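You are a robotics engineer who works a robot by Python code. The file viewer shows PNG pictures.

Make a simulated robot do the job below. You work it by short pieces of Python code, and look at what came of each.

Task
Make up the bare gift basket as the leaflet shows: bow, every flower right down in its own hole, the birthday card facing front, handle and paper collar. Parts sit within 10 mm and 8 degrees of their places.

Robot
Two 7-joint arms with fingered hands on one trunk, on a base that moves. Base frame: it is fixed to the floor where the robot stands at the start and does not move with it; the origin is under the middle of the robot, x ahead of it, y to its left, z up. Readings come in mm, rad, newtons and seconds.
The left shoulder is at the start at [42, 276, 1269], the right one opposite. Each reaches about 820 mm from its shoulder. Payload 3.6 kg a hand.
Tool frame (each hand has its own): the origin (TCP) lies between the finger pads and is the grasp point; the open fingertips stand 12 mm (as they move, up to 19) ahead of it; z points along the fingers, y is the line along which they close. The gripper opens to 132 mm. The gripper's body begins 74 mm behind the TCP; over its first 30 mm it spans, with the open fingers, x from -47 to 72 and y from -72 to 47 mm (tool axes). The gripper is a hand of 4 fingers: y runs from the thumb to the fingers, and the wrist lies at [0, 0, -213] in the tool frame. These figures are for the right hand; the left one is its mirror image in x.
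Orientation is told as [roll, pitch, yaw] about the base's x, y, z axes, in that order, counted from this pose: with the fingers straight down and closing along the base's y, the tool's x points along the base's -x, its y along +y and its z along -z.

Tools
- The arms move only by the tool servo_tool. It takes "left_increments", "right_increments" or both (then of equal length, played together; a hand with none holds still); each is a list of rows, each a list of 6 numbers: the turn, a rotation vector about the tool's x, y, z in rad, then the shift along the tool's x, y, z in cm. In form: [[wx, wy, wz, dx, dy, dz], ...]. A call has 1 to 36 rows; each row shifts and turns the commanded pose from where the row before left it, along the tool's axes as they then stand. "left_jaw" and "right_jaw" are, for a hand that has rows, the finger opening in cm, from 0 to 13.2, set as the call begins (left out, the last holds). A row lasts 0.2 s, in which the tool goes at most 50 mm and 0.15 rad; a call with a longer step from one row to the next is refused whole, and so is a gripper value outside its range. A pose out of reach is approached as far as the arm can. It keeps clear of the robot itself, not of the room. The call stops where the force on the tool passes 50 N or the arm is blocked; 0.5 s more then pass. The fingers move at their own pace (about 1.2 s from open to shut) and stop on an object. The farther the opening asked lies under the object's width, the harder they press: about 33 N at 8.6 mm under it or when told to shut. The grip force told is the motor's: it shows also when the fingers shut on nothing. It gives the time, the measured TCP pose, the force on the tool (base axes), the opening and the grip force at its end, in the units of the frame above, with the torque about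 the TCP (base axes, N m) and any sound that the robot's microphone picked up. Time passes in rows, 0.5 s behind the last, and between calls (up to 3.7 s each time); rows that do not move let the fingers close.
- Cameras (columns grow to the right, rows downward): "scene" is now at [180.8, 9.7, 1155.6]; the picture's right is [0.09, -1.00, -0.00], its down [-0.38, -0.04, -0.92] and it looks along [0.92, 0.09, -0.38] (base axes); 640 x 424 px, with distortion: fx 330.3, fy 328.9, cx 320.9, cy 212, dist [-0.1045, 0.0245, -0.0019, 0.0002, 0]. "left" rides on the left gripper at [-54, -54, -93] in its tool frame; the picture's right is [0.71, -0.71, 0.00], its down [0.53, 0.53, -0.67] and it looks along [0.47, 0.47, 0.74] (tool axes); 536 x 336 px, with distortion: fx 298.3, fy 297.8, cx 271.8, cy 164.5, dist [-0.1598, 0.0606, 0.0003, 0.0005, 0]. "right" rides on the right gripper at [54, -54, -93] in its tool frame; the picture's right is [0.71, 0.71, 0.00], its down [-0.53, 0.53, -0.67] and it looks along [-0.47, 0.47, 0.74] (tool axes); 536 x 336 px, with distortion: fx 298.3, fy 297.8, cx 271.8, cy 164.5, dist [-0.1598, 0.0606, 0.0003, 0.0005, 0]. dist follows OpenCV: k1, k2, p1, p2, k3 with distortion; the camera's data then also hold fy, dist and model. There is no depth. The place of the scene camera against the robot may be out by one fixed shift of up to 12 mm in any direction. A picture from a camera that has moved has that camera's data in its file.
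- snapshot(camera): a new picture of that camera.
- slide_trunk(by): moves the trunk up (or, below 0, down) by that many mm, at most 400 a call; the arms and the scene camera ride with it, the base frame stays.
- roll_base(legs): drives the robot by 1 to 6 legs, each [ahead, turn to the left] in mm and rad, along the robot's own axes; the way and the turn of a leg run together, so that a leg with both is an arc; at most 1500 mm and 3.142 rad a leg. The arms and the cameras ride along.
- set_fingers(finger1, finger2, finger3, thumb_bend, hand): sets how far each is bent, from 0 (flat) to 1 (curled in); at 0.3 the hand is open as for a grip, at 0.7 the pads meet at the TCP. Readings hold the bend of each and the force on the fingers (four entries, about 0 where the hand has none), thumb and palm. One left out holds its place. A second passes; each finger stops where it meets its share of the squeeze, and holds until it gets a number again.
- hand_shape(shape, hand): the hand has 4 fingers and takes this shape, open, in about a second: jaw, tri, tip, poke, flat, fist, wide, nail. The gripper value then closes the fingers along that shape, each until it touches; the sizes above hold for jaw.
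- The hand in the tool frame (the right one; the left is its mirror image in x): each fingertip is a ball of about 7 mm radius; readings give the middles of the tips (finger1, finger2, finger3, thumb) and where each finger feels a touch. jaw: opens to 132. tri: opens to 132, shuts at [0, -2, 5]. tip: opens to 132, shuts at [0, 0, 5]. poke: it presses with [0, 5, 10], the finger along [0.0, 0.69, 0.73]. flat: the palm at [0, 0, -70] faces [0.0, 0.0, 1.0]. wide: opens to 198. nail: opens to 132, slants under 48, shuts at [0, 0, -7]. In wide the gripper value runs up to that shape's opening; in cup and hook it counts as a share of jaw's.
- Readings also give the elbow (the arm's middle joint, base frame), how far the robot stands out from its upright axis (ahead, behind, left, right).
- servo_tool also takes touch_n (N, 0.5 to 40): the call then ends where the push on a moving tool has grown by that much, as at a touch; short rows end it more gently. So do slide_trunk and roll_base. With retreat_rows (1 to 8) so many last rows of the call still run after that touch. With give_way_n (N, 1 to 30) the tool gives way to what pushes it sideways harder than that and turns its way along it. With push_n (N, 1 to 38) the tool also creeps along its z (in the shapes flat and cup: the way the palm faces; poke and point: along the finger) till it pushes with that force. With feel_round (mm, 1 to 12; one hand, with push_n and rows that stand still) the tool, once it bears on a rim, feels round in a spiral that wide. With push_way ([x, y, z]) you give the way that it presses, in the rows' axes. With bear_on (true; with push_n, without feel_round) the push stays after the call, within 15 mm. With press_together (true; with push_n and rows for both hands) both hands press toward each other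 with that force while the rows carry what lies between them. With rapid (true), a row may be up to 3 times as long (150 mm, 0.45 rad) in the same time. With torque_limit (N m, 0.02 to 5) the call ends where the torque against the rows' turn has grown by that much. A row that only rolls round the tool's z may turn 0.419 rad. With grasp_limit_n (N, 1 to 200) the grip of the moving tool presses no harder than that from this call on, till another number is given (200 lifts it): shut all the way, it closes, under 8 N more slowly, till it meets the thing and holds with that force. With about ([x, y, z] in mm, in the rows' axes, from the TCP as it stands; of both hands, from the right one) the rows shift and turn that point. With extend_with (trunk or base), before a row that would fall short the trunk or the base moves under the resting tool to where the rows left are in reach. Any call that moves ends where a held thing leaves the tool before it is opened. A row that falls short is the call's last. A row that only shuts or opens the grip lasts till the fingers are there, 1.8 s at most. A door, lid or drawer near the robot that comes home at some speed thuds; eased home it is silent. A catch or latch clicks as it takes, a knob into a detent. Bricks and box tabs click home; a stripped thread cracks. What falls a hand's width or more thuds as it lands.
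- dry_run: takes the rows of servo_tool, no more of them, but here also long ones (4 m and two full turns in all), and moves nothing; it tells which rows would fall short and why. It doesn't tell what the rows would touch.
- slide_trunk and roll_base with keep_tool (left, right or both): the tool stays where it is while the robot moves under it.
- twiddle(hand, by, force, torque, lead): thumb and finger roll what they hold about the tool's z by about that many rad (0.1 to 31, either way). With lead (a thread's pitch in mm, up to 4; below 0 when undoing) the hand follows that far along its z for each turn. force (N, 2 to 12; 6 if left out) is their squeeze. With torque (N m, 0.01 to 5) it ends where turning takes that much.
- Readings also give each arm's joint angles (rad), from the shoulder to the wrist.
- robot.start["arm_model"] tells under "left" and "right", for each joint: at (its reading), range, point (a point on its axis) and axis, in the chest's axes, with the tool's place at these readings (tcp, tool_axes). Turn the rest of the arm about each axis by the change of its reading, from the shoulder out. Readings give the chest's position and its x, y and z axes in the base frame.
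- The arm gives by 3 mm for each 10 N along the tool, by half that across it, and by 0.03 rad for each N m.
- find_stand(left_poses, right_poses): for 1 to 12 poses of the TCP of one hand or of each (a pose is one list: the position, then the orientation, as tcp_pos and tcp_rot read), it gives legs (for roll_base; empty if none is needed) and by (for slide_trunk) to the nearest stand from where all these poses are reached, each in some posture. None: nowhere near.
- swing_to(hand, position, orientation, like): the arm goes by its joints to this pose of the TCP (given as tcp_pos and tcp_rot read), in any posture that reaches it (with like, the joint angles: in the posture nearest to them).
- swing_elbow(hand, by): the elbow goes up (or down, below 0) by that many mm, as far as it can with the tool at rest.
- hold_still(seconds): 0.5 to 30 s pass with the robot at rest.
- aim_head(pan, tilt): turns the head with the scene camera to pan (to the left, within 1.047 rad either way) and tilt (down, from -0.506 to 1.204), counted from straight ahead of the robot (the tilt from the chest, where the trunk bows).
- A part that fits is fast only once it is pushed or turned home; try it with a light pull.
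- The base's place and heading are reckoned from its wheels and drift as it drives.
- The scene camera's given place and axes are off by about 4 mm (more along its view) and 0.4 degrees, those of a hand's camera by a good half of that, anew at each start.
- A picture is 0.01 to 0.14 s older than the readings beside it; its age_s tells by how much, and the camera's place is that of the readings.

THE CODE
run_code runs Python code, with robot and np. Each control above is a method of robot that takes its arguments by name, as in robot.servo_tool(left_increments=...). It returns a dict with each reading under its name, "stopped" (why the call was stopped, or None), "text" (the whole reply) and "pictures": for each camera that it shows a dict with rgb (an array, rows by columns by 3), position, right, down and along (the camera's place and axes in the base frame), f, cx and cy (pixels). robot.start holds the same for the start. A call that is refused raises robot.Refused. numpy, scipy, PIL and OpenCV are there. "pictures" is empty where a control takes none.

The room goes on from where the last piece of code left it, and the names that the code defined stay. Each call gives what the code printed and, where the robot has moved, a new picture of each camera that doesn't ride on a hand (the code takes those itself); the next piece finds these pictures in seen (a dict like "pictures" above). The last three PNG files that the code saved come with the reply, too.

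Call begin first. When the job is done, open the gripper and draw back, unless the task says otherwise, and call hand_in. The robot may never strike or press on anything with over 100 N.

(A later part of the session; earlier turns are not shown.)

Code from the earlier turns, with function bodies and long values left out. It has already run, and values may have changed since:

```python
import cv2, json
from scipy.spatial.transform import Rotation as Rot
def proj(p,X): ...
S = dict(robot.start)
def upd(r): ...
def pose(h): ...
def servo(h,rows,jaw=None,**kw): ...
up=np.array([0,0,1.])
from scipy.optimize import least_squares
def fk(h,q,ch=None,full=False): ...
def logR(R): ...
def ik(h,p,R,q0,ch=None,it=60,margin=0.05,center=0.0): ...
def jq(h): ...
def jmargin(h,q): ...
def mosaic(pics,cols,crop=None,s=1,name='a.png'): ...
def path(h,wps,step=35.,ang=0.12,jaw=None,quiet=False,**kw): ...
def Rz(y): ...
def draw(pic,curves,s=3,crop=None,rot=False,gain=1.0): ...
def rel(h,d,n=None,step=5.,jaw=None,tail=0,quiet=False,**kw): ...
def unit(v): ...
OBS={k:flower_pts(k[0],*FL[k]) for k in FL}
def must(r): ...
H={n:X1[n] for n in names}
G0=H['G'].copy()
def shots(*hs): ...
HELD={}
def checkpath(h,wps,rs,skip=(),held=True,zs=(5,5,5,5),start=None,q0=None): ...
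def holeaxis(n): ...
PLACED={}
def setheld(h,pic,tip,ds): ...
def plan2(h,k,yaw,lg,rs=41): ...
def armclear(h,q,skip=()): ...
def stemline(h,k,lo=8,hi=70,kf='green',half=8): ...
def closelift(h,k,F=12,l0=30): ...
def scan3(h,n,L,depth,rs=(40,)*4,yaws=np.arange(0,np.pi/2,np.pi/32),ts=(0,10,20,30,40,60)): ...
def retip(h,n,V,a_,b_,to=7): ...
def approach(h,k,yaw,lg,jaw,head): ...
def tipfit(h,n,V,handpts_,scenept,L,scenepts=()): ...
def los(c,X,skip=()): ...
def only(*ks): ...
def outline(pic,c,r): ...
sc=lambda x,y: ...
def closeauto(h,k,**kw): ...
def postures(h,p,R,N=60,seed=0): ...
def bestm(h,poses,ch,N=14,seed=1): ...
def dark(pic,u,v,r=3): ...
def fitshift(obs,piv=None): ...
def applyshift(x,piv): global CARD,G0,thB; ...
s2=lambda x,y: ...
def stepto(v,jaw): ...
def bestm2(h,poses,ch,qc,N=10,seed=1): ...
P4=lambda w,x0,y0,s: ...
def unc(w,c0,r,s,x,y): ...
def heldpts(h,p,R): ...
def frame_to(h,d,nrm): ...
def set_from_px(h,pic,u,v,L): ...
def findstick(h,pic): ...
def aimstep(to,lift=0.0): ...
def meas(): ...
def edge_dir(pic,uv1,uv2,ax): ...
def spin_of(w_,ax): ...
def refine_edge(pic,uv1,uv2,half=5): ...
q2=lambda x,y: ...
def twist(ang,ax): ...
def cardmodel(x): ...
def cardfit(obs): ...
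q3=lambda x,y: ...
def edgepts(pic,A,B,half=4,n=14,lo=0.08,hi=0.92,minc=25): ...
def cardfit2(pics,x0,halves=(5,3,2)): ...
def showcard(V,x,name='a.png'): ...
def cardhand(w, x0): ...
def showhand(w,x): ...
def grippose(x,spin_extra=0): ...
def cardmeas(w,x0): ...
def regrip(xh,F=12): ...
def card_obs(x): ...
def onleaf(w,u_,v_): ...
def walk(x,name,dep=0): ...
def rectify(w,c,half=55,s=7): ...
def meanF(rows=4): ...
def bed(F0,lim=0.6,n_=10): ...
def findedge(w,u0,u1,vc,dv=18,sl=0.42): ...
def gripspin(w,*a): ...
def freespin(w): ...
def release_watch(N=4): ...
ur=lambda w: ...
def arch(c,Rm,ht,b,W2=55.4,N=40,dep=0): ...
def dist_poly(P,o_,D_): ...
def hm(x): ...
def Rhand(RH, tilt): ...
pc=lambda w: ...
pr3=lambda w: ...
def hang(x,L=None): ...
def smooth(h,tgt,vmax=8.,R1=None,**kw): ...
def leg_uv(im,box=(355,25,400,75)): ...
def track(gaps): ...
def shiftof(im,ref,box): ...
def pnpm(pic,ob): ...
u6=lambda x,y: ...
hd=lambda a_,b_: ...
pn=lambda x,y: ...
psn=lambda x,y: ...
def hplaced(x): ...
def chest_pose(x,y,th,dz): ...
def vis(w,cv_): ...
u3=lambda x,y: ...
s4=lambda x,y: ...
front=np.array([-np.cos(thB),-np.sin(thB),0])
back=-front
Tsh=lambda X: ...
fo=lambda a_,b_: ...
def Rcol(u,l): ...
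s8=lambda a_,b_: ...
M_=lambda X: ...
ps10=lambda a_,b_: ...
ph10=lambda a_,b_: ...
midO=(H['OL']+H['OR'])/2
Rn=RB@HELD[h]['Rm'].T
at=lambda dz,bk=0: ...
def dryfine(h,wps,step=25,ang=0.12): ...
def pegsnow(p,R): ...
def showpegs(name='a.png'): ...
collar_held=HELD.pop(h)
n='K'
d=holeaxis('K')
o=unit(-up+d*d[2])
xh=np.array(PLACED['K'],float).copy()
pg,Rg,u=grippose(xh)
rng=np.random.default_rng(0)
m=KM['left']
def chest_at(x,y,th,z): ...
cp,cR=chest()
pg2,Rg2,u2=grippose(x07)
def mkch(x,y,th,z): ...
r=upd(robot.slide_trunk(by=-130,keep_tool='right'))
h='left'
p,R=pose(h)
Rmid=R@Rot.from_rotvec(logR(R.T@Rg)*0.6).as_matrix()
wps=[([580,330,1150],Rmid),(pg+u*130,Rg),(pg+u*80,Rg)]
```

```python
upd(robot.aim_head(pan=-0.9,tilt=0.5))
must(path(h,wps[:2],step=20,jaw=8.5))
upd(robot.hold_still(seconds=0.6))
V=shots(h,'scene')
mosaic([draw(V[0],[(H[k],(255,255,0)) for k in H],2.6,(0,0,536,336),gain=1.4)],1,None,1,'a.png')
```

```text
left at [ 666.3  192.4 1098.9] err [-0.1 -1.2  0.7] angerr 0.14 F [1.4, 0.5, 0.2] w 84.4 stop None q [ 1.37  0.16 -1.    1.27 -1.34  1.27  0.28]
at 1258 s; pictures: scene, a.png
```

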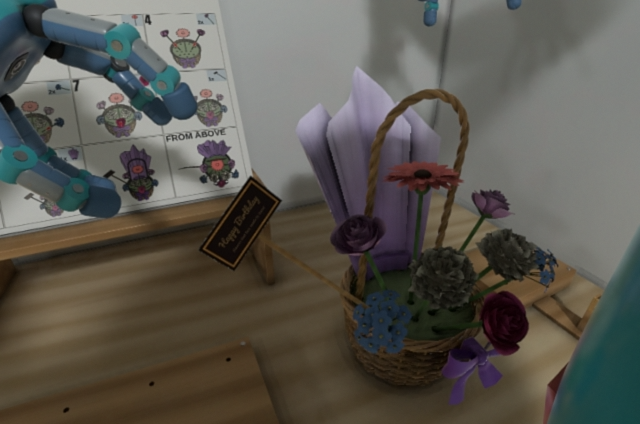

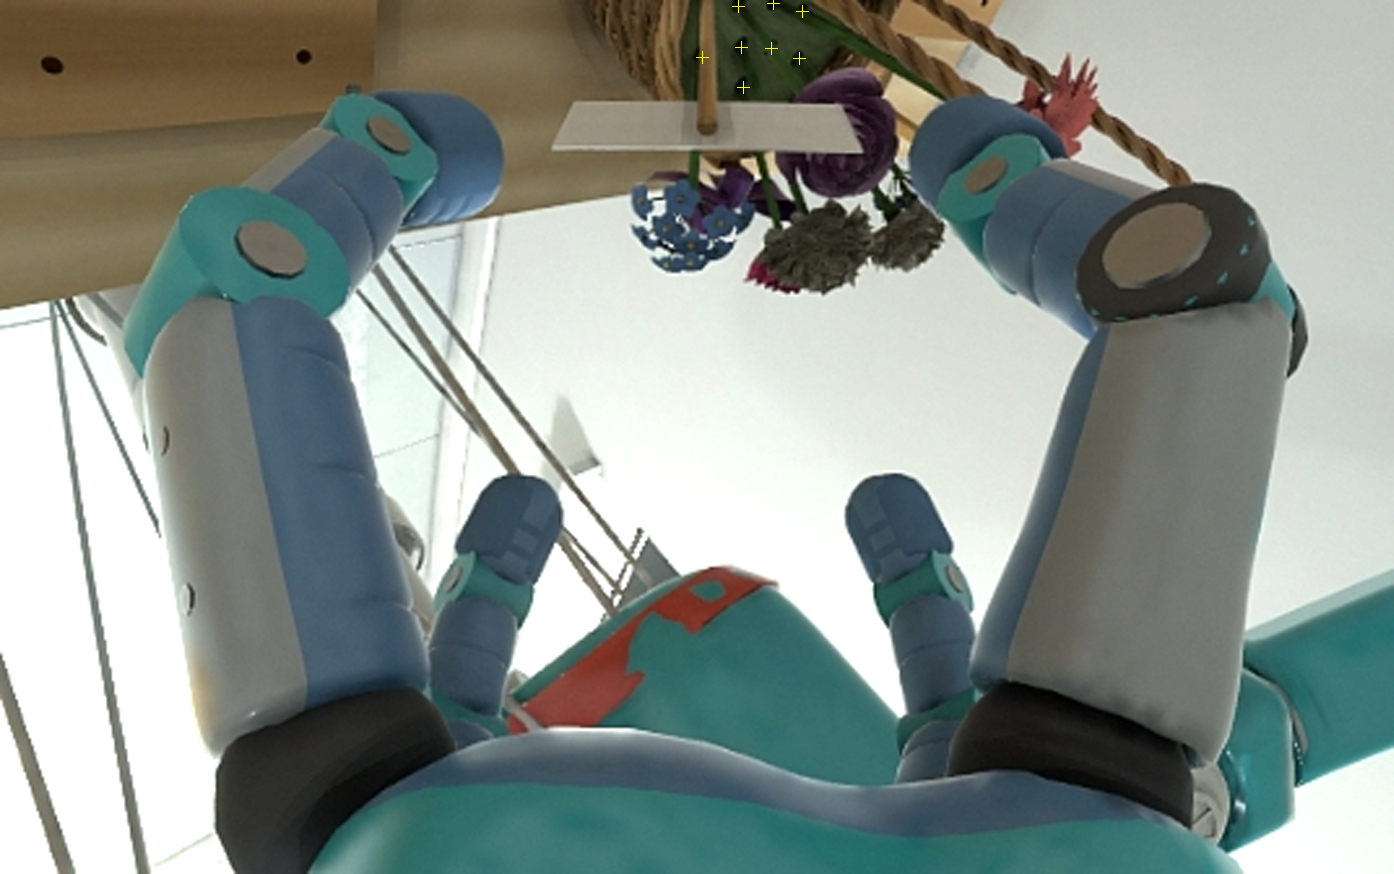

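```python
Vs0=V
Rv=Rot.from_rotvec([0,0,np.radians(42)]).as_matrix()@Rg
wv=[([690,215,1095],Rv)]
checkpath(h,wv,(50,50,50,50),held=False)
if dryfine(h,wv):
    must(path(h,wv,step=20,ang=0.1,jaw=11))
    upd(robot.hold_still(seconds=0.6))
    V=shots(h,'scene')
    mosaic([draw(V[0],[(H[k],(255,255,0)) for k in H],2.6,(0,0,536,336),gain=1.4,rot=True)],1,None,1,'a.png')
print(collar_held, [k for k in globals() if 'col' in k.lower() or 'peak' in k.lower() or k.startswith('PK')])
```

```text
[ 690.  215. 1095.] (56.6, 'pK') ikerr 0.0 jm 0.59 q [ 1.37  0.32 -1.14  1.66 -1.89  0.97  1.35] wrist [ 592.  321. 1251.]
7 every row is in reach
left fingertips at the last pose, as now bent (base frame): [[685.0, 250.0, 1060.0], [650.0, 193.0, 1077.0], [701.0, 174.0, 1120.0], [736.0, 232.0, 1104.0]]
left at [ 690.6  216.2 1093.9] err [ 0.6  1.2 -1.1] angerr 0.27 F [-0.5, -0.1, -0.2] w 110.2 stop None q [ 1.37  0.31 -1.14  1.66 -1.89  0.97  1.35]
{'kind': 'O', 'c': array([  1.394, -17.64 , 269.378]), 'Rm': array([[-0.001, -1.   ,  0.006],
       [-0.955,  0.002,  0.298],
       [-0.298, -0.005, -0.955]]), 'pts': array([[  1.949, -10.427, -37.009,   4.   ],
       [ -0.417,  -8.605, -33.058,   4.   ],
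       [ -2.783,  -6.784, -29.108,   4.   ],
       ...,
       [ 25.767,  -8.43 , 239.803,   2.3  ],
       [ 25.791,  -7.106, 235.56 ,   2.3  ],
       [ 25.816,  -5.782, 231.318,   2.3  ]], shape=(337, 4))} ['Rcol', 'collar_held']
at 1261 s; pictures: scene, a.png
```

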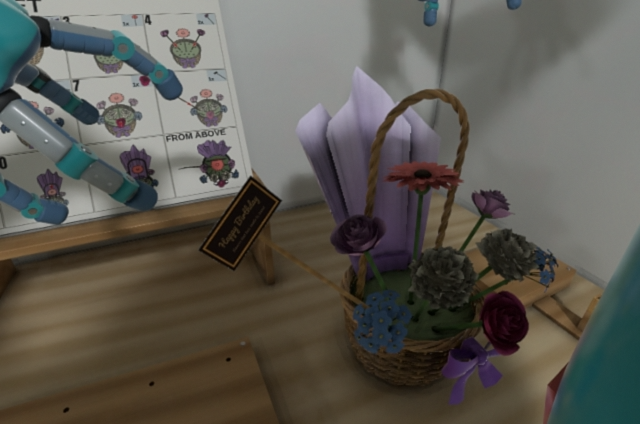

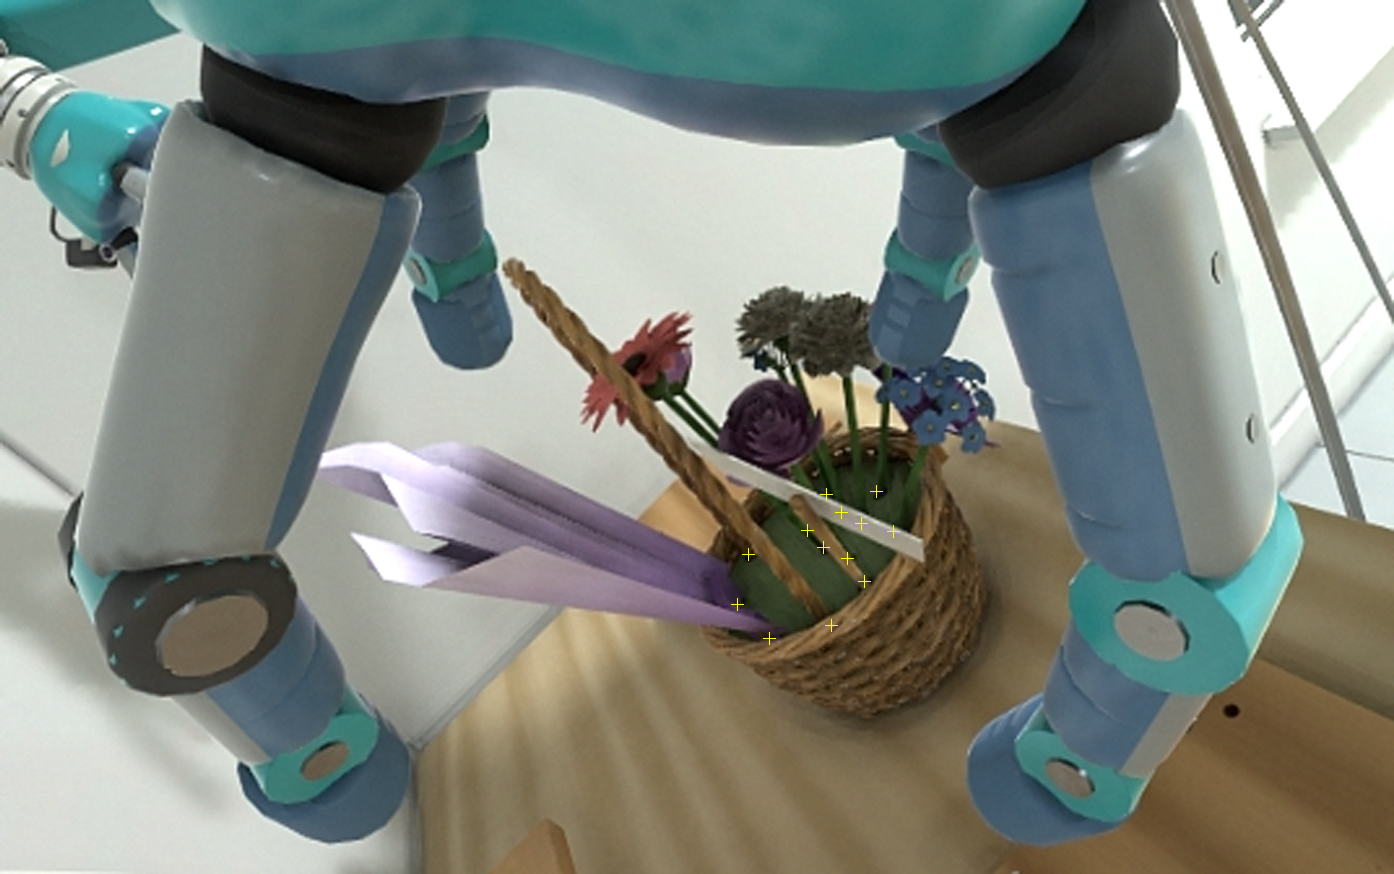

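```python
pn=midO+[0,0,-35]-Rn@collar_held['c']; Pn=collar_held['pts'][:,:3]@Rn.T+pn
print('peak nominal',Pn[0])
lat=np.cross(up,back)
def leanpts(a,dz=0): 
    piv=midO+[0,0,-17]; return piv+Rot.from_rotvec(lat*np.radians(a)).apply(Pn-piv)+[0,0,dz]
print(leanpts(4)[0])
def dots(w,sets,s,crop,rot=False,gain=1.4):
    im=draw(w,[],s,crop,gain=gain)
    for P,col in sets:
        for uv in (proj(w,P)-crop[:2]+0.5)*s-0.5: cv2.circle(im,tuple(map(int,uv.round())),1,col,-1)
    return np.rot90(im,2).copy() if rot else im
sets=[(leanpts(0),(0,255,0)),(leanpts(4),(255,0,0))]
a=dots(V[0],sets,4,np.array([210,60,440,260]),rot=True); b=dots(V[1],sets,3.2,np.array([280,50,470,300]))
mosaic([np.hstack([a,b])],1,None,1,'a.png')
```

```text
peak nominal [ 814.914  -45.671 1138.304]
[ 833.915  -43.816 1131.744]
at 1261 s; pictures: a.png
```

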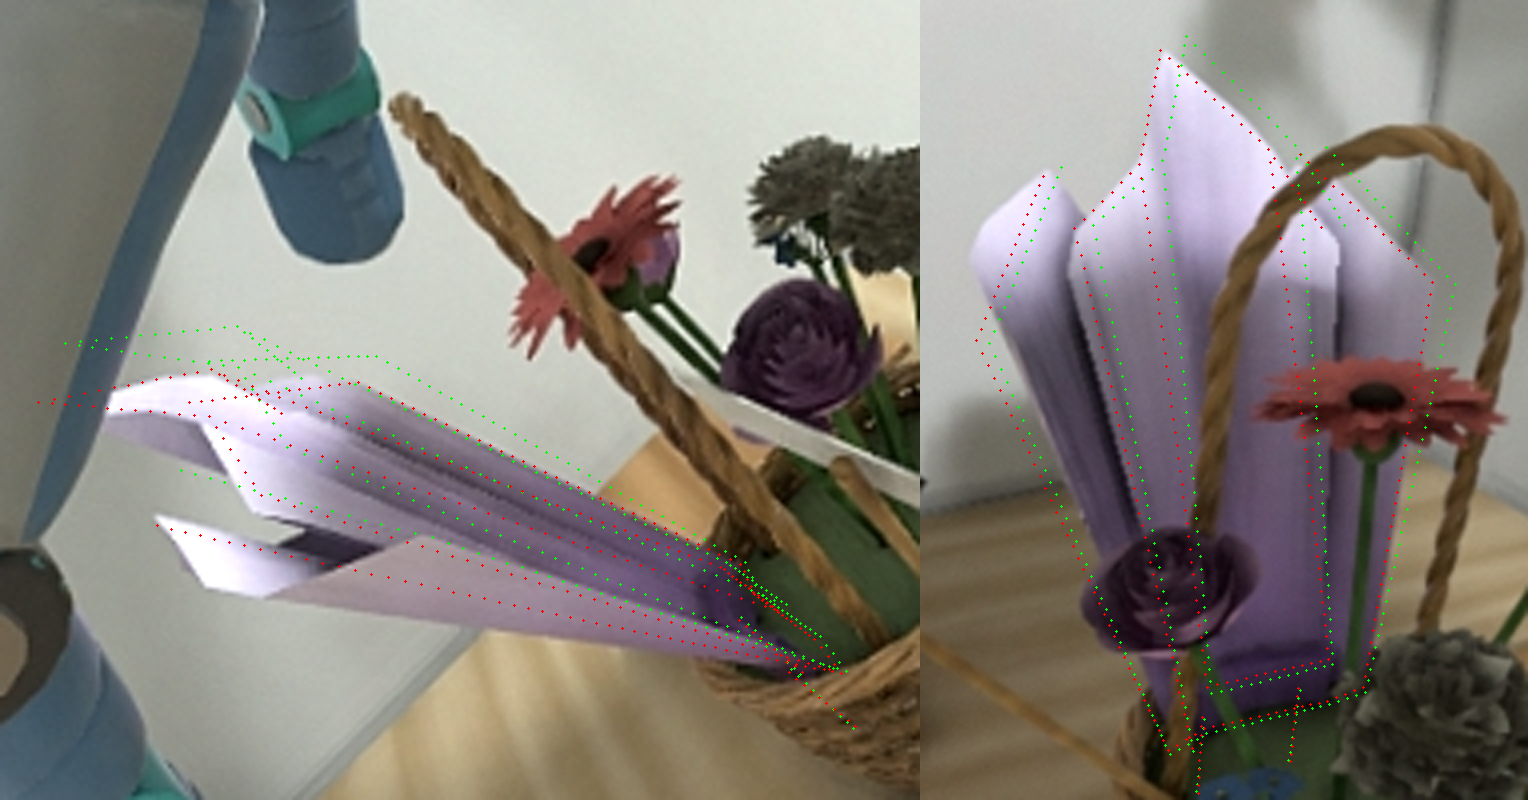

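```python
h='left'
OBS['pO']=np.c_[leanpts(4),collar_held['pts'][:,3]]; FREE=[]
must(path(h,[(pg+u*130,Rg)],step=20,ang=0.1,jaw=8.5))
must(path(h,[(pg+u*60,Rg)],step=10,ang=0.1))
upd(robot.hold_still(seconds=0.6))
V=shots(h,'scene')
xh=cardhand(V[0],xh)
x_=cardfit2(V,xh)
showcard(V,x_)
```

```text
left at [ 666.9  193.1 1098.4] err [ 0.5 -0.5  0.2] angerr 0.33 F [0.2, -0.4, 0.3] w 85.3 stop None q [ 1.38  0.16 -1.02  1.27 -1.31  1.26  0.26]
left at [ 667.1  147.  1046. ] err [ 0.1  0.9 -0.8] angerr 0.35 F [0.4, -0.5, -0.5] w 85.3 stop None q [ 1.34  0.04 -1.1   1.2  -1.38  1.15  0.27]
  hand: droop [ 3.6 -1.4] spin 13.8 depth 41.7 off [ 0.1 -0.   0.3] med res 0.33 n [9, 7, 16]
droop [ 3.7 -1.4] spin 15.2 depth 41.3 total 15.5 med res 0.12 offs [ 0.  -0.   0.1  3.5 -1.5  0.1]
at 1266 s; pictures: scene, a.png
```

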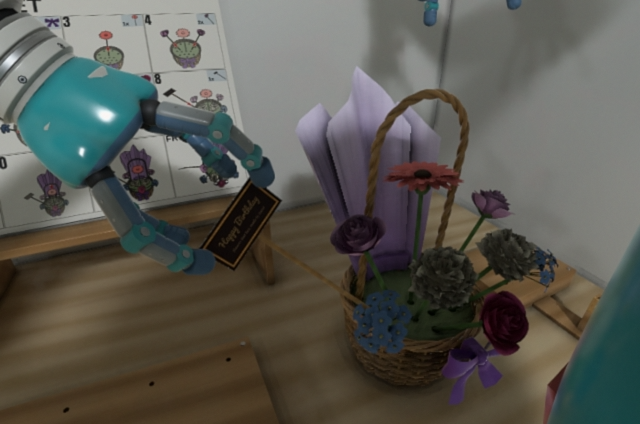

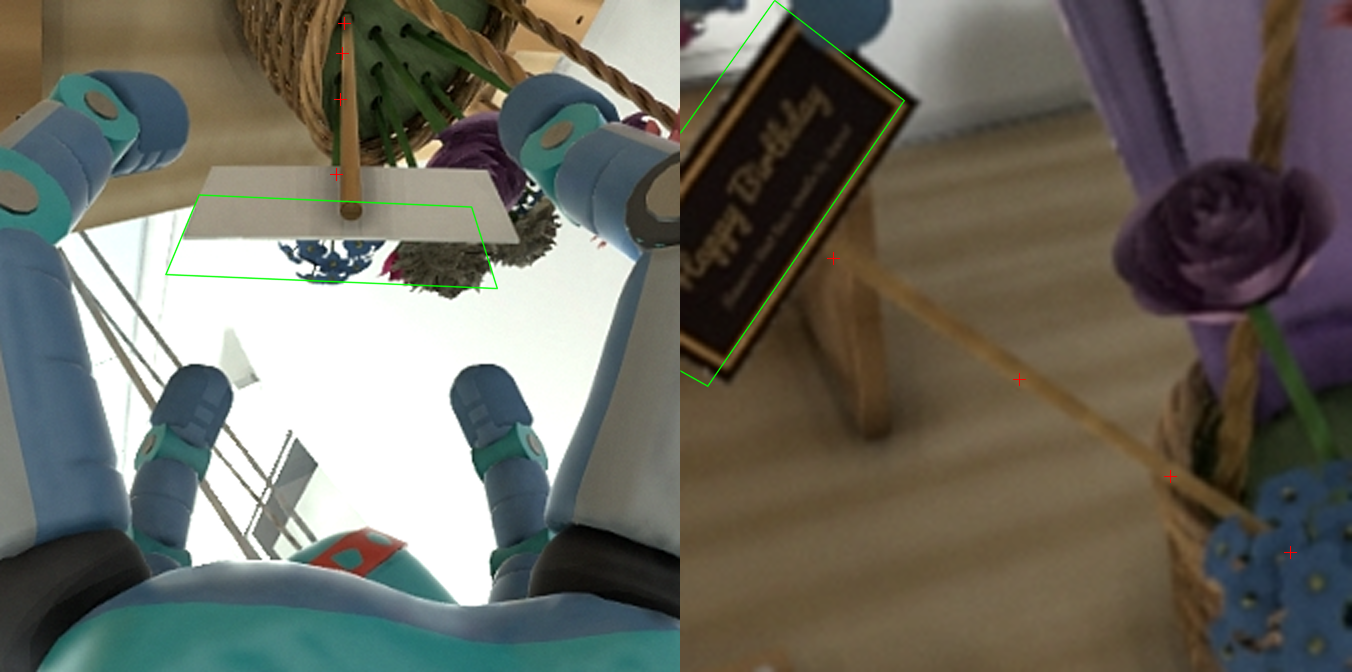

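```python
uvs={'BD':(212,166),'BU':(487,169),'TD':(187,238),'TU':(518,244)}
uvs={k:np.array([v[0]/2+100-0.25,v[1]/2-0.25]) for k,v in uvs.items()}
x0=np.array(PLACED['K'],float).copy(); x0[2]=np.radians(17.6)
print({k:proj(V[0],cardmodel(x0)[2][k]+x0[4:])[0].round() for k in uvs},uvs)
s=least_squares(lambda x: np.concatenate([proj(V[0],cardmodel(x)[2][k]+x[4:])[0]-uv for k,uv in uvs.items()]+[x[4:]/1.5,[(x[3]-46)/1.0]]),x0,x_scale=np.r_[.01,.01,.02,1,1,1,1]); print(np.degrees(s.x[:3]),s.x[3:],s.fun.round(1))
xh=cardhand(V[0],s.x)
x_=cardfit2(V,xh); showcard(V,x_)
```

```text
{'BD': array([207.,  93.]), 'BU': array([342.,  94.]), 'TD': array([193., 132.]), 'TU': array([357., 133.])} {'BD': array([205.75,  82.75]), 'BU': array([343.25,  84.25]), 'TD': array([193.25, 118.75]), 'TU': array([358.75, 121.75])}
[ 3.151 -3.186 16.535] [46.096  1.196  0.279 -0.598] [ 0.8  0.7 -0.5  1.4 -0.7 -0.4  0.5 -1.1  0.8  0.2 -0.4  0.1]
  hand: droop [ 3.3 -2. ] spin 17.0 depth 45.3 off [6.9 1.3 0.1] med res 0.43 n [17, 20, 20, 16]
droop [ 3.8 -1.6] spin 13.8 depth 48.8 total 14.2 med res 0.39 offs [ 0.1  0.2  1.8 11.  -0.1 -0.3]
at 1266 s; pictures: a.png
```

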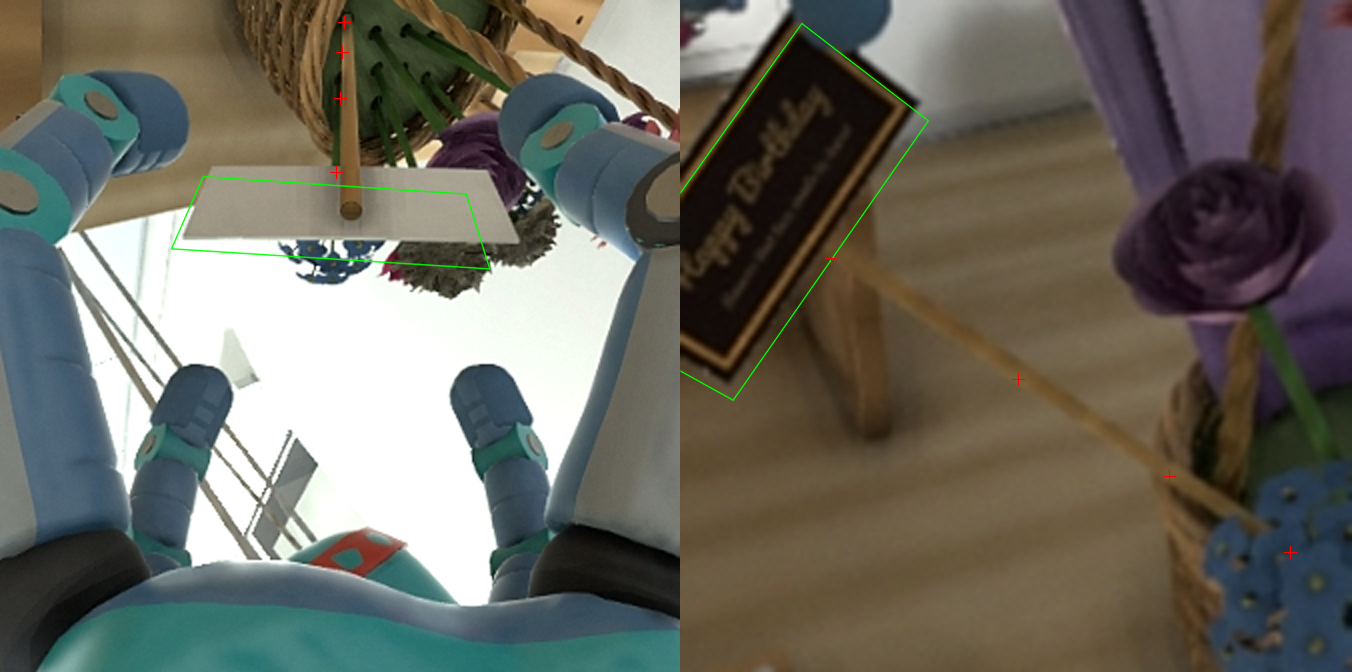

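```python
def showcard2(w,x,name='a.png'):
    u_,nr,C=cardmodel(x); cv_=[(np.array([C[k_]+x[4:] for k_ in ('BU','BD','TD','TU','BU')]),(0,255,0))]+[(H[n]-d*22+u_*l+x[4:],(255,0,0)) for l in (22,80,140,200)]+[(H[k],(255,255,0)) for k in H]
    return draw(w,cv_,2,(100,0,440,336),gain=1.6)
im1=showcard2(V[0],xh)
pg,Rg,u=grippose(xh); p,R=pose(h); print(pg,np.degrees(logR(R.T@Rg)))
must(path(h,[(pg+u*25,Rg)],step=6,ang=0.05))
upd(robot.hold_still(seconds=0.6))
V=shots(h,'scene'); xh=cardhand(V[0],xh)
mosaic([im1,showcard2(V[0],xh)],2,None,1,'a.png')
```

```text
[ 677.363  107.272 1001.762] [-0.905  1.064  0.778]
left at [ 677.6  122.3 1020.4] err [ 0.1 -2.   0.4] angerr 0.28 F [0.9, -0.4, -1.0] w 85.3 stop None q [ 1.33 -0.07 -1.12  1.03 -1.37  1.15  0.16]
  hand: droop [ 3.5 -2.2] spin 17.2 depth 45.3 off [6.1 0.1 0.3] med res 0.42 n [18, 20, 20, 20]
at 1268 s; pictures: scene, a.png
```

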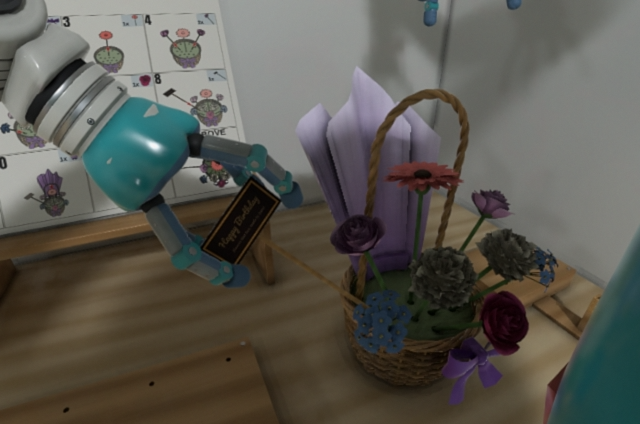

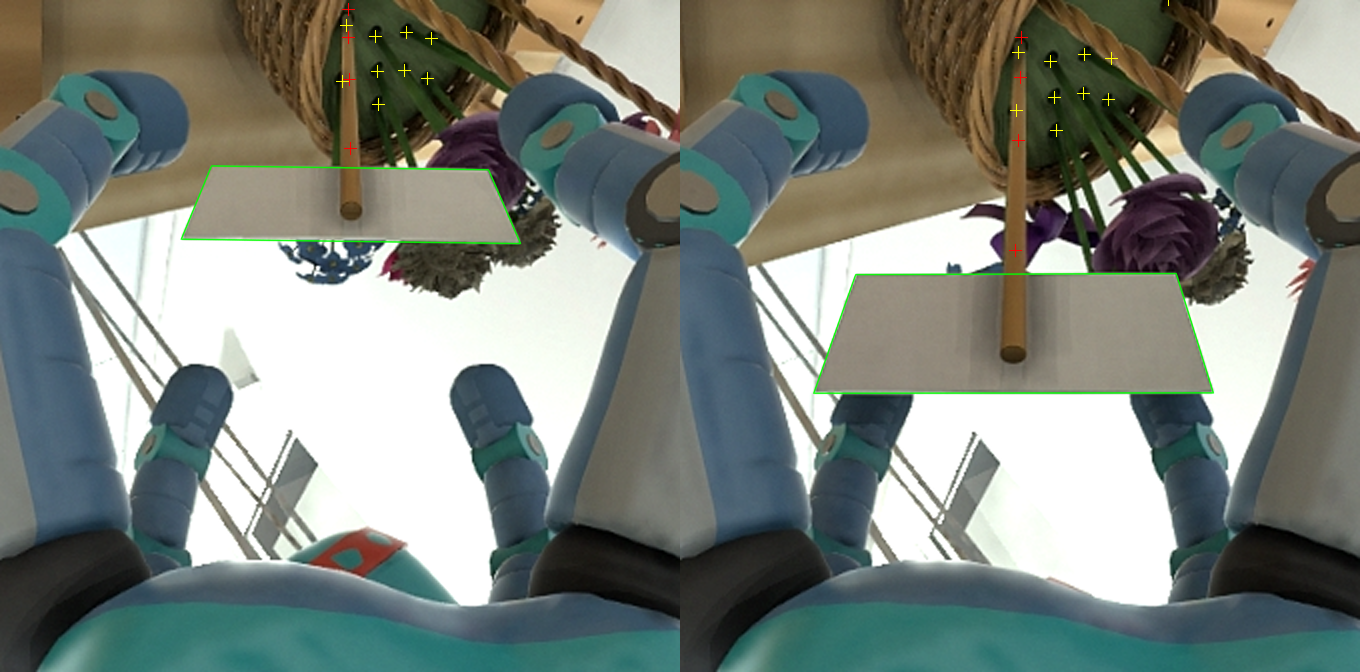

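```python
xh=regrip(xh,F=10)
V=shots(h,'scene')
s_,ax=gripspin(V[0]); print(np.degrees(s_),ax,d,HELD[h]['grip'])
mosaic([draw(V[0],[],2,(100,0,440,336),gain=1.5)],1,None,1,'a.png')
```

```text
hand: droop [ 3.3 -2.3] spin 17.1 depth 46.1 off [ 6.3  0.5 -0.9] med res 0.08 n [17, 20, 15, 13]
  correct [ 1.6  2.9 -0.3]
[[-5.6, 0.3, 4.9], [-0.5, 9.1, 5.5], [6.9, -0.3, 5.3], [0.6, -4.5, 5.2]] [4.7, 7.6, 7.5, 0.0, 7.0, 0.0] [0.7, -2.1, 0.9]
  spin in grip [(17.0, 0.09), (17.0, 0.08)]
17.009975650948252 [0.009 0.686 0.728] [-0.026  0.638  0.769] [0.7   2.3   5.225]
at 1277 s; pictures: scene, a.png
```

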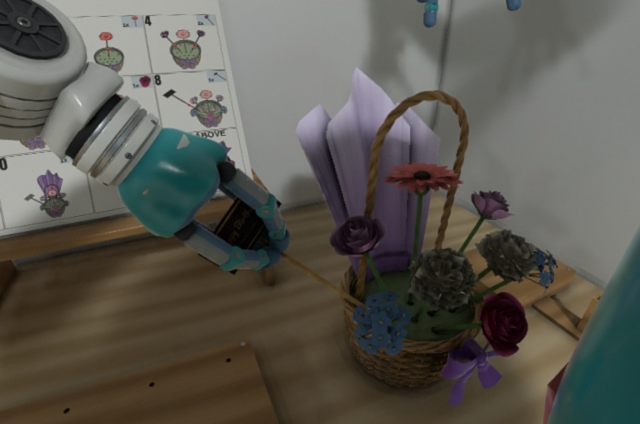

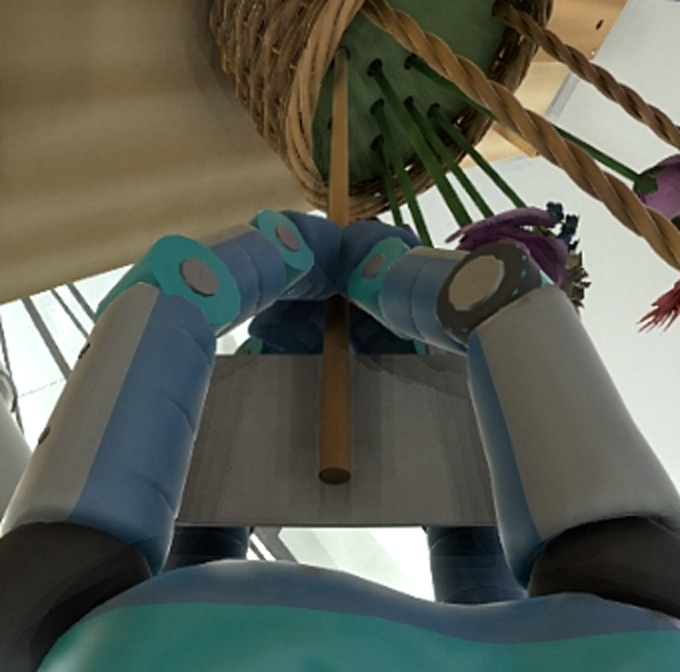

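```python
rel(h,-o*4.5,step=1.5,tail=3)
F0=meanF(6); print(F0)
s_,ax=gripspin(shots(h)[0])
twist(np.radians(0.7)-s_,ax)
upd(robot.hold_still(seconds=0.6))
V=shots(h,'scene'); s_,ax=gripspin(V[0]); print(np.degrees(s_),ax,meanF(4)-F0,S[h+'_finger forces'])
mosaic([draw(V[0],[],2,(100,0,440,336),gain=1.5)],1,None,1,'a.png')
```

```text
left moved [ 1.4 -3.   3.4] at [ 674.6  102.6 1004. ] F [-0.6, -0.3, 0.0] ff [4.9, 8.2, 7.8, 0.0, 6.8, 0.0] w 0.1 g 6.5 stop None
[-0.12  0.05  0.1 ]
  spin in grip [(16.6, 0.09), (16.8, 0.14)]
left at [ 674.7  100.8 1003.3] err [ 0.2 -1.3 -1. ] angerr 0.6 F [-0.5, -0.2, -0.4] w 0.1 stop None q [ 1.36 -0.11 -1.22  0.97 -1.28  1.06 -0.14]
  spin in grip [(1.1, 0.12), (0.9, 0.21)]
1.122213335480656 [0.017 0.667 0.745] [ 0.07 -0.04 -0.08] [5.4, 9.5, 8.0, 0.0, 6.8, 0.0]
at 1285 s; pictures: scene, a.png
```

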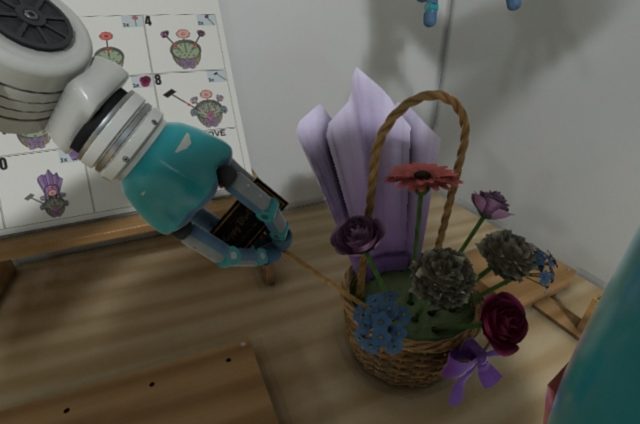

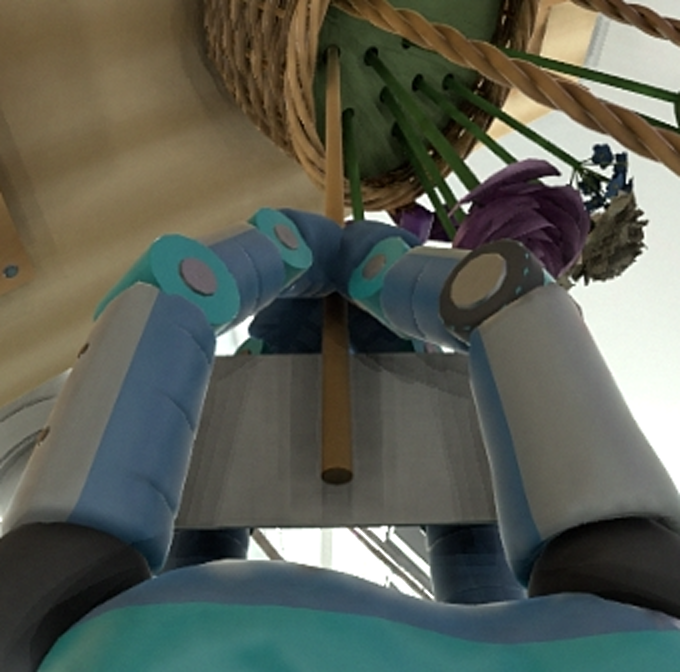

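```python
bed(F0)
V=shots(h,'scene'); s_,ax=gripspin(V[0]); print(np.degrees(s_),ax,pose(h)[0],meanF(5)-F0,S[h+'_finger forces'])
```

```text
bed 0 0.14 -0.08 0.07
   bed 1 0.28 0.04 0.06
   bed 2 1.93 -0.24 -0.48
  spin in grip [(2.6, 0.15), (2.8, 0.16)]
2.5956927700412766 [0.011 0.681 0.733] [ 673.5  104.1 1001.8] [ 0.19 -1.9   0.53] [7.0, 11.1, 11.2, 0.0, 7.8, 0.1]
at 1291 s; pictures: scene
```

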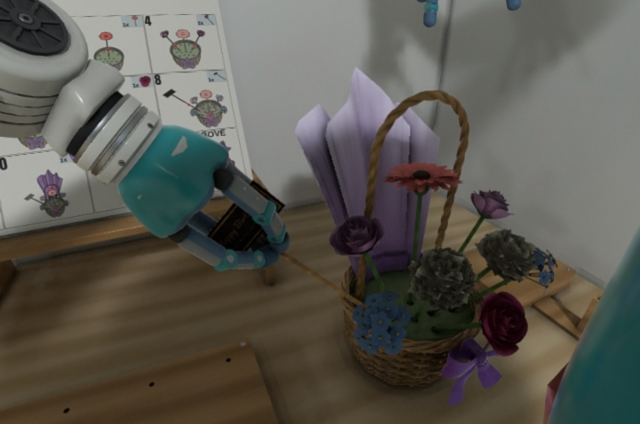

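```python
rel(h,-o*2.2,step=1.2,tail=3)
print(meanF(4)-F0)
s_,ax=gripspin(shots(h)[0])
twist(np.radians(0.0)-s_,ax)
upd(robot.hold_still(seconds=0.6))
s_,ax=gripspin(shots(h)[0]); print(ax,meanF(4)-F0,pose(h)[0])
```

```text
left moved [ 2.3 -1.1  1.7] at [ 675.7  103.  1003.5] F [0.1, 0.3, 0.4] ff [5.6, 9.4, 8.0, 0.0, 6.2, 0.0] w 0.1 g 8.3 stop None
[ 0.15 -0.46  0.44]
  spin in grip [(1.5, 0.09), (1.1, 0.14)]
left at [ 674.5  102.8 1002.8] err [-1.2 -0.2 -0.7] angerr 0.26 F [-0.1, 0.2, -0.6] w 0.1 stop None q [ 1.36 -0.12 -1.22  0.97 -1.28  1.07 -0.17]
  spin in grip [(0.0, 0.17), (-0.4, 0.12)]
[0.016 0.674 0.738] [0.18 0.23 0.14] [ 674.5  102.8 1002.9]
at 1298 s; pictures: scene
```

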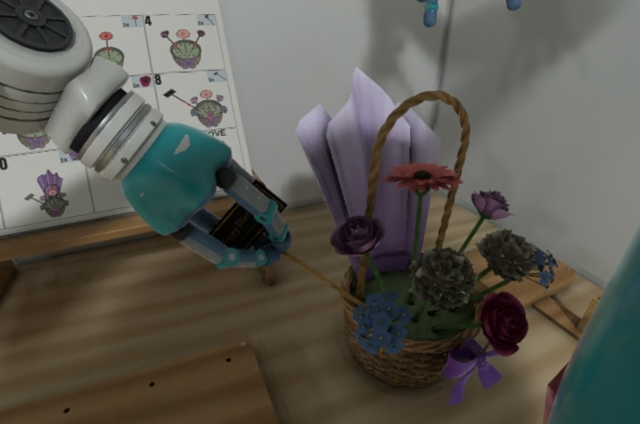

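```python
lx=np.cross(d,o)
for i in range(8):
    p,R=pose(h); servo(h,[[0,0,0,*map(float,R.T@(o*0.5+lx*0.3)/10)]]+[[0]*6]*4); F=np.array(S[h+'_mean force'])-F0; print('   bed',i,(F@-o).round(2),(F@lx).round(2),(F@d).round(2),pose(h)[0])
    if F@-o>0.55: break
V=shots(h,'scene'); s_,ax=gripspin(V[0]); print(np.degrees(s_),ax,pose(h)[0],meanF(5)-F0,S[h+'_finger forces'])
```

```text
bed 0 0.11 -0.25 0.46 [ 674.5  102.8 1002.9]
   bed 1 0.24 -0.37 0.61 [ 674.5  103.2 1002.3]
   bed 2 0.79 -0.07 -0.63 [ 674.2  103.5 1002.5]
  spin in grip [(0.3, 0.11), (0.3, 0.15)]
0.31689765253350793 [0.015 0.677 0.736] [ 674.2  103.5 1002.5] [ 0.23 -0.91 -0.01] [5.6, 9.4, 7.4, 0.0, 6.3, 0.0]
at 1304 s; pictures: scene
```

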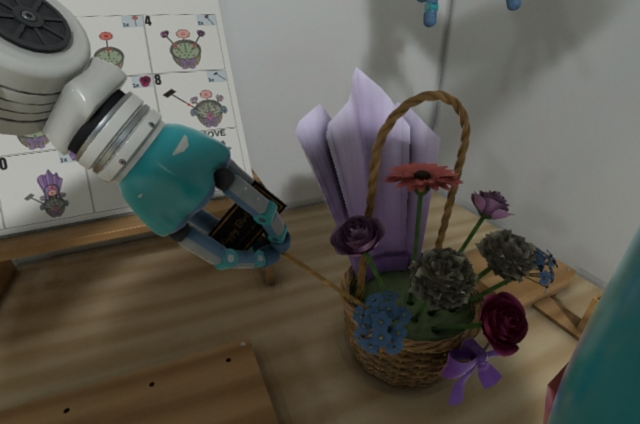

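```python
gK=HELD[h]['grip'].copy(); ws=release_watch(); HELD.pop(h)
x1=xh.copy(); x1[2]=np.radians(freespin(ws[-1][1])[0][0])
x1=cardhand(ws[-1][1],x1)
mosaic([showcard2(ws[-1][1],x1)],1,None,1,'b.png')
```

```text
1305.4 [(4.4, 0.14), (4.2, 0.14)]
1306.2 [(4.6, 0.14), (4.4, 0.16)]
1308.7 [(4.6, 0.13), (4.6, 0.1)]
1310.5 [(4.7, 0.1), (4.7, 0.1)]
  hand: droop [ 3.1 -1.9] spin 4.6 depth 45.9 off [ 5.1  0.2 -0.1] med res 0.45 n [17, 19, 16, 15]
at 1311 s; pictures: scene, a.png, b.png
```

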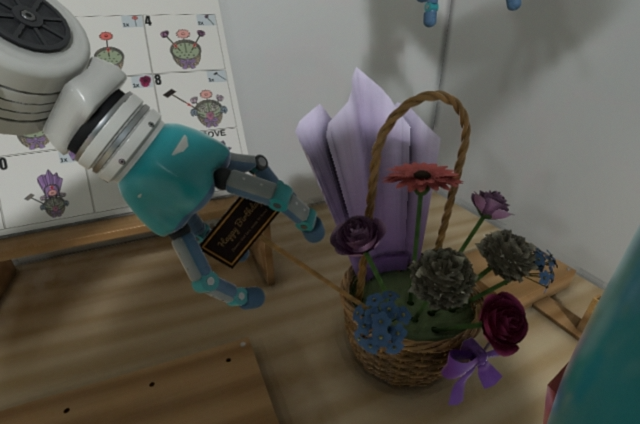

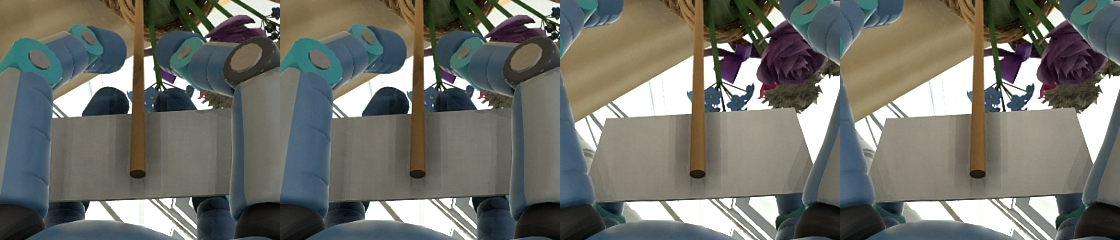

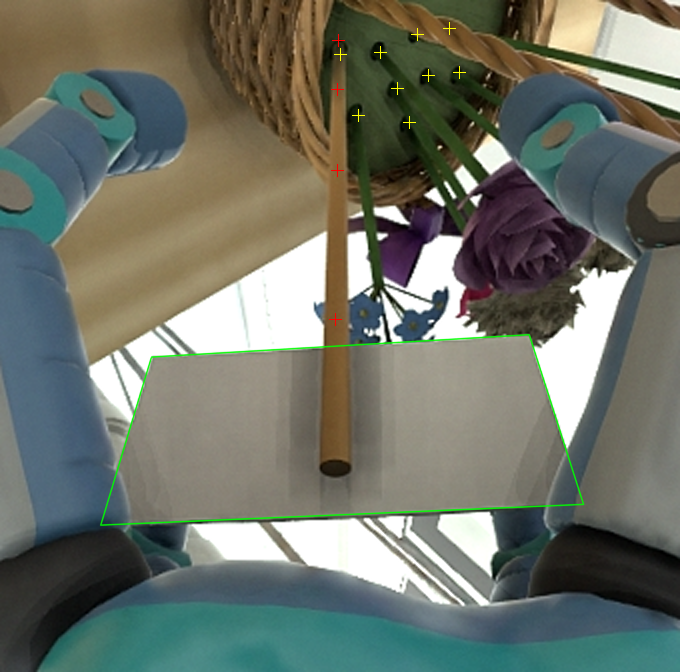

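```python
def axpt(x): 
    u_,nr,C=cardmodel(x); P=H[n]-d*22+u_*(22+228.3-x[3])+x[4:]-H[n]; return np.array([P@-lx,P@o,P@d]).round(2)
print('17 state',axpt(xh),'now',axpt(x1),'old good',axpt(np.array(PLACED['K'])))
for i in range(3):
    upd(robot.hold_still(seconds=10)); w=shots(h)[0]; print(S['time_s'],freespin(w)); x1=cardhand(w,x1); print(axpt(x1))
mosaic([draw(w,[(H[k],(255,255,0)) for k in H],10,(240,0,340,80),gain=2.2)],1,None,1,'a.png')
```

```text
17 state [ 14.31  12.38 181.2 ] now [ 11.89  11.27 181.99] old good [  8.24  10.7  183.27]
1321.5 [(4.7, 0.11), (4.7, 0.11)]
  hand: droop [ 3.1 -1.9] spin 4.6 depth 45.9 off [ 5.1  0.3 -0.1] med res 0.44 n [17, 19, 15, 14]
[ 11.88  11.29 181.98]
1332.0 [(4.6, 0.12), (4.7, 0.11)]
  hand: droop [ 3.1 -1.9] spin 4.6 depth 45.9 off [ 5.1  0.3 -0.2] med res 0.4 n [17, 20, 16, 15]
[ 11.89  11.28 181.99]
1342.5 [(4.7, 0.12), (4.7, 0.11)]
  hand: droop [ 3.2 -1.9] spin 4.6 depth 45.8 off [ 5.2  0.2 -0. ] med res 0.32 n [17, 19, 15, 15]
[ 11.89  11.28 181.99]
at 1343 s; pictures: scene, a.png
```

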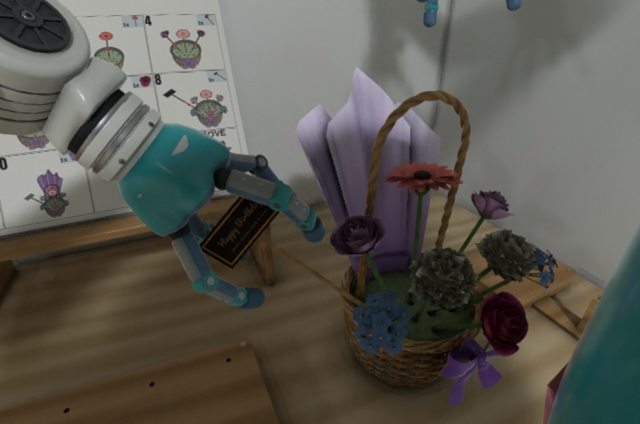

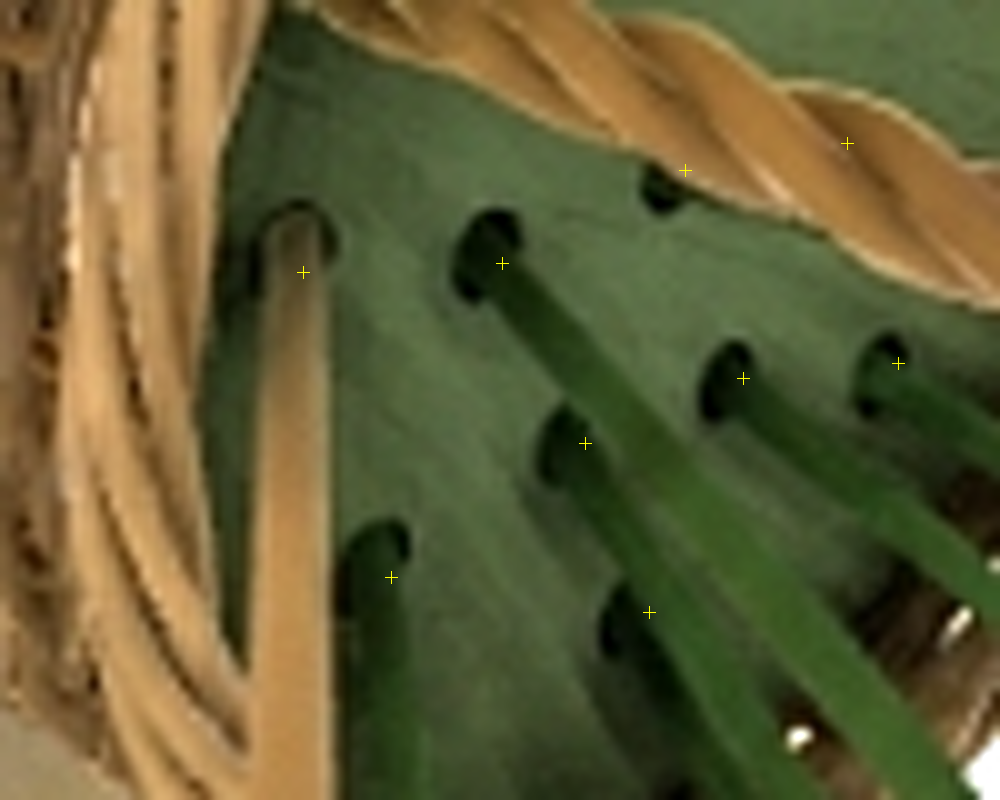

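```python
from scipy.ndimage import map_coordinates, gaussian_filter
print({k:((H[k]-G0)@np.c_[front,np.cross(up,front)]).round(1) for k in H})
print({k:holeaxis(k).round(2) for k in H if k not in('HL','HR','OL','OR')})
def outline(k,r,T=np.linspace(0,2*np.pi,28,endpoint=False)):
    a=holeaxis(k) if k not in('HL','HR','OL','OR') else up
    e1=unit(np.cross(a,[1,0.1,0])); e2=np.cross(a,e1); P=r*(np.outer(np.cos(T),e1)+np.outer(np.sin(T),e2)); return H[k]+P-np.outer(P[:,2]/a[2],a)
def TB(x,X): return G0+Rot.from_rotvec([0,0,x[3]]).apply(X-G0)+x[:3]
def holefit(w,keys,x0=None,show=None):
    g=gaussian_filter(np.asarray(w['rgb']).astype(float)[:,:,1],0.4); x=np.array([0,0,0,0,3.9]) if x0 is None else np.array(x0,float)
    for half in (3,2,1.2):
        ob=[]
        for k in keys:
            uv=proj(w,TB(x,outline(k,x[4]))); tg=np.roll(uv,-1,0)-np.roll(uv,1,0); nn=np.c_[tg[:,1],-tg[:,0]]; nn/=np.linalg.norm(nn,axis=1)[:,None]; nn*=np.sign(((uv-uv.mean(0))*nn).sum(1))[:,None]
            for j in range(len(uv)):
                t=np.arange(-half-1,half+1.01,0.1); v=map_coordinates(g,[uv[j,1]+t*nn[j,1],uv[j,0]+t*nn[j,0]],order=3,mode='nearest'); dv=v[20:]-v[:-20]; i=dv.argmax()
                if 0<i<len(dv)-1 and v[i]<0.5*v[i+20] and dv[i]>12 and v[i]<22: ob.append((k,j,uv[j]+t[i+10]*nn[j],nn[j]))
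        def f(x):
            UV={k:proj(w,TB(x,outline(k,x[4]))) for k in keys}; return np.r_[[(UV[k][j]-e)@nn_/0.3 for k,j,e,nn_ in ob],x[2]/1.5,(x[4]-3.9)/0.5]
        s=least_squares(f,x,loss='cauchy',x_scale=[1,1,1,.02,.3]); x=s.x
    print('basket shift',x[:3].round(1),'yaw deg',np.degrees(x[3]).round(2),'r',x[4].round(2),'n',len(ob),'med',np.median(np.abs(s.fun)).round(2))
    if show is not None:
        im=draw(w,[(TB(x,np.vstack([outline(k,x[4]),outline(k,x[4])[:1]])),(255,255,0)) for k in keys],10,show,gain=2.2)
        for k,j,e,nn_ in ob: cv2.circle(im,tuple(map(int,((e-show[:2]+0.5)*10-0.5).round())),2,(255,0,0),-1)
        mosaic([im],1,None,1,'a.png')
    return x
print(H.keys())
xb=holefit(w,[k for k in H if k not in('HL','HR','OL','OR')],show=np.array([240,0,340,80]))
```

```text
{'M': array([47. , -0.1]), 'BL': array([ 30. , -38.5]), 'BR': array([30.1, 38.5]), 'CL': array([ 24.5, -12. ]), 'CR': array([24.5, 11.9]), 'K': array([ -2.8, -49.8]), 'PL': array([  2.9, -25. ]), 'G': array([0., 0.]), 'PR': array([ 2.9, 25. ]), 'HL': array([-32.6, -55.4]), 'HR': array([-32.5,  55.4]), 'OL': array([-60.7, -24.2]), 'OR': array([-60.6,  24.2])}
{'M': array([-0.61, -0.06,  0.79]), 'BL': array([-0.43,  0.46,  0.78]), 'BR': array([-0.34, -0.53,  0.78]), 'CL': array([-0.39,  0.14,  0.91]), 'CR': array([-0.35, -0.22,  0.91]), 'K': array([-0.03,  0.64,  0.77]), 'PL': array([-0.08,  0.38,  0.92]), 'G': array([0., 0., 1.]), 'PR': array([-0.01, -0.39,  0.92])}
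dict_keys(['M', 'BL', 'BR', 'CL', 'CR', 'K', 'PL', 'G', 'PR', 'HL', 'HR', 'OL', 'OR'])
basket shift [-0.1  1.  -0.9] yaw deg -1.81 r 4.33 n 132 med 0.41
at 1343 s; pictures: a.png
```

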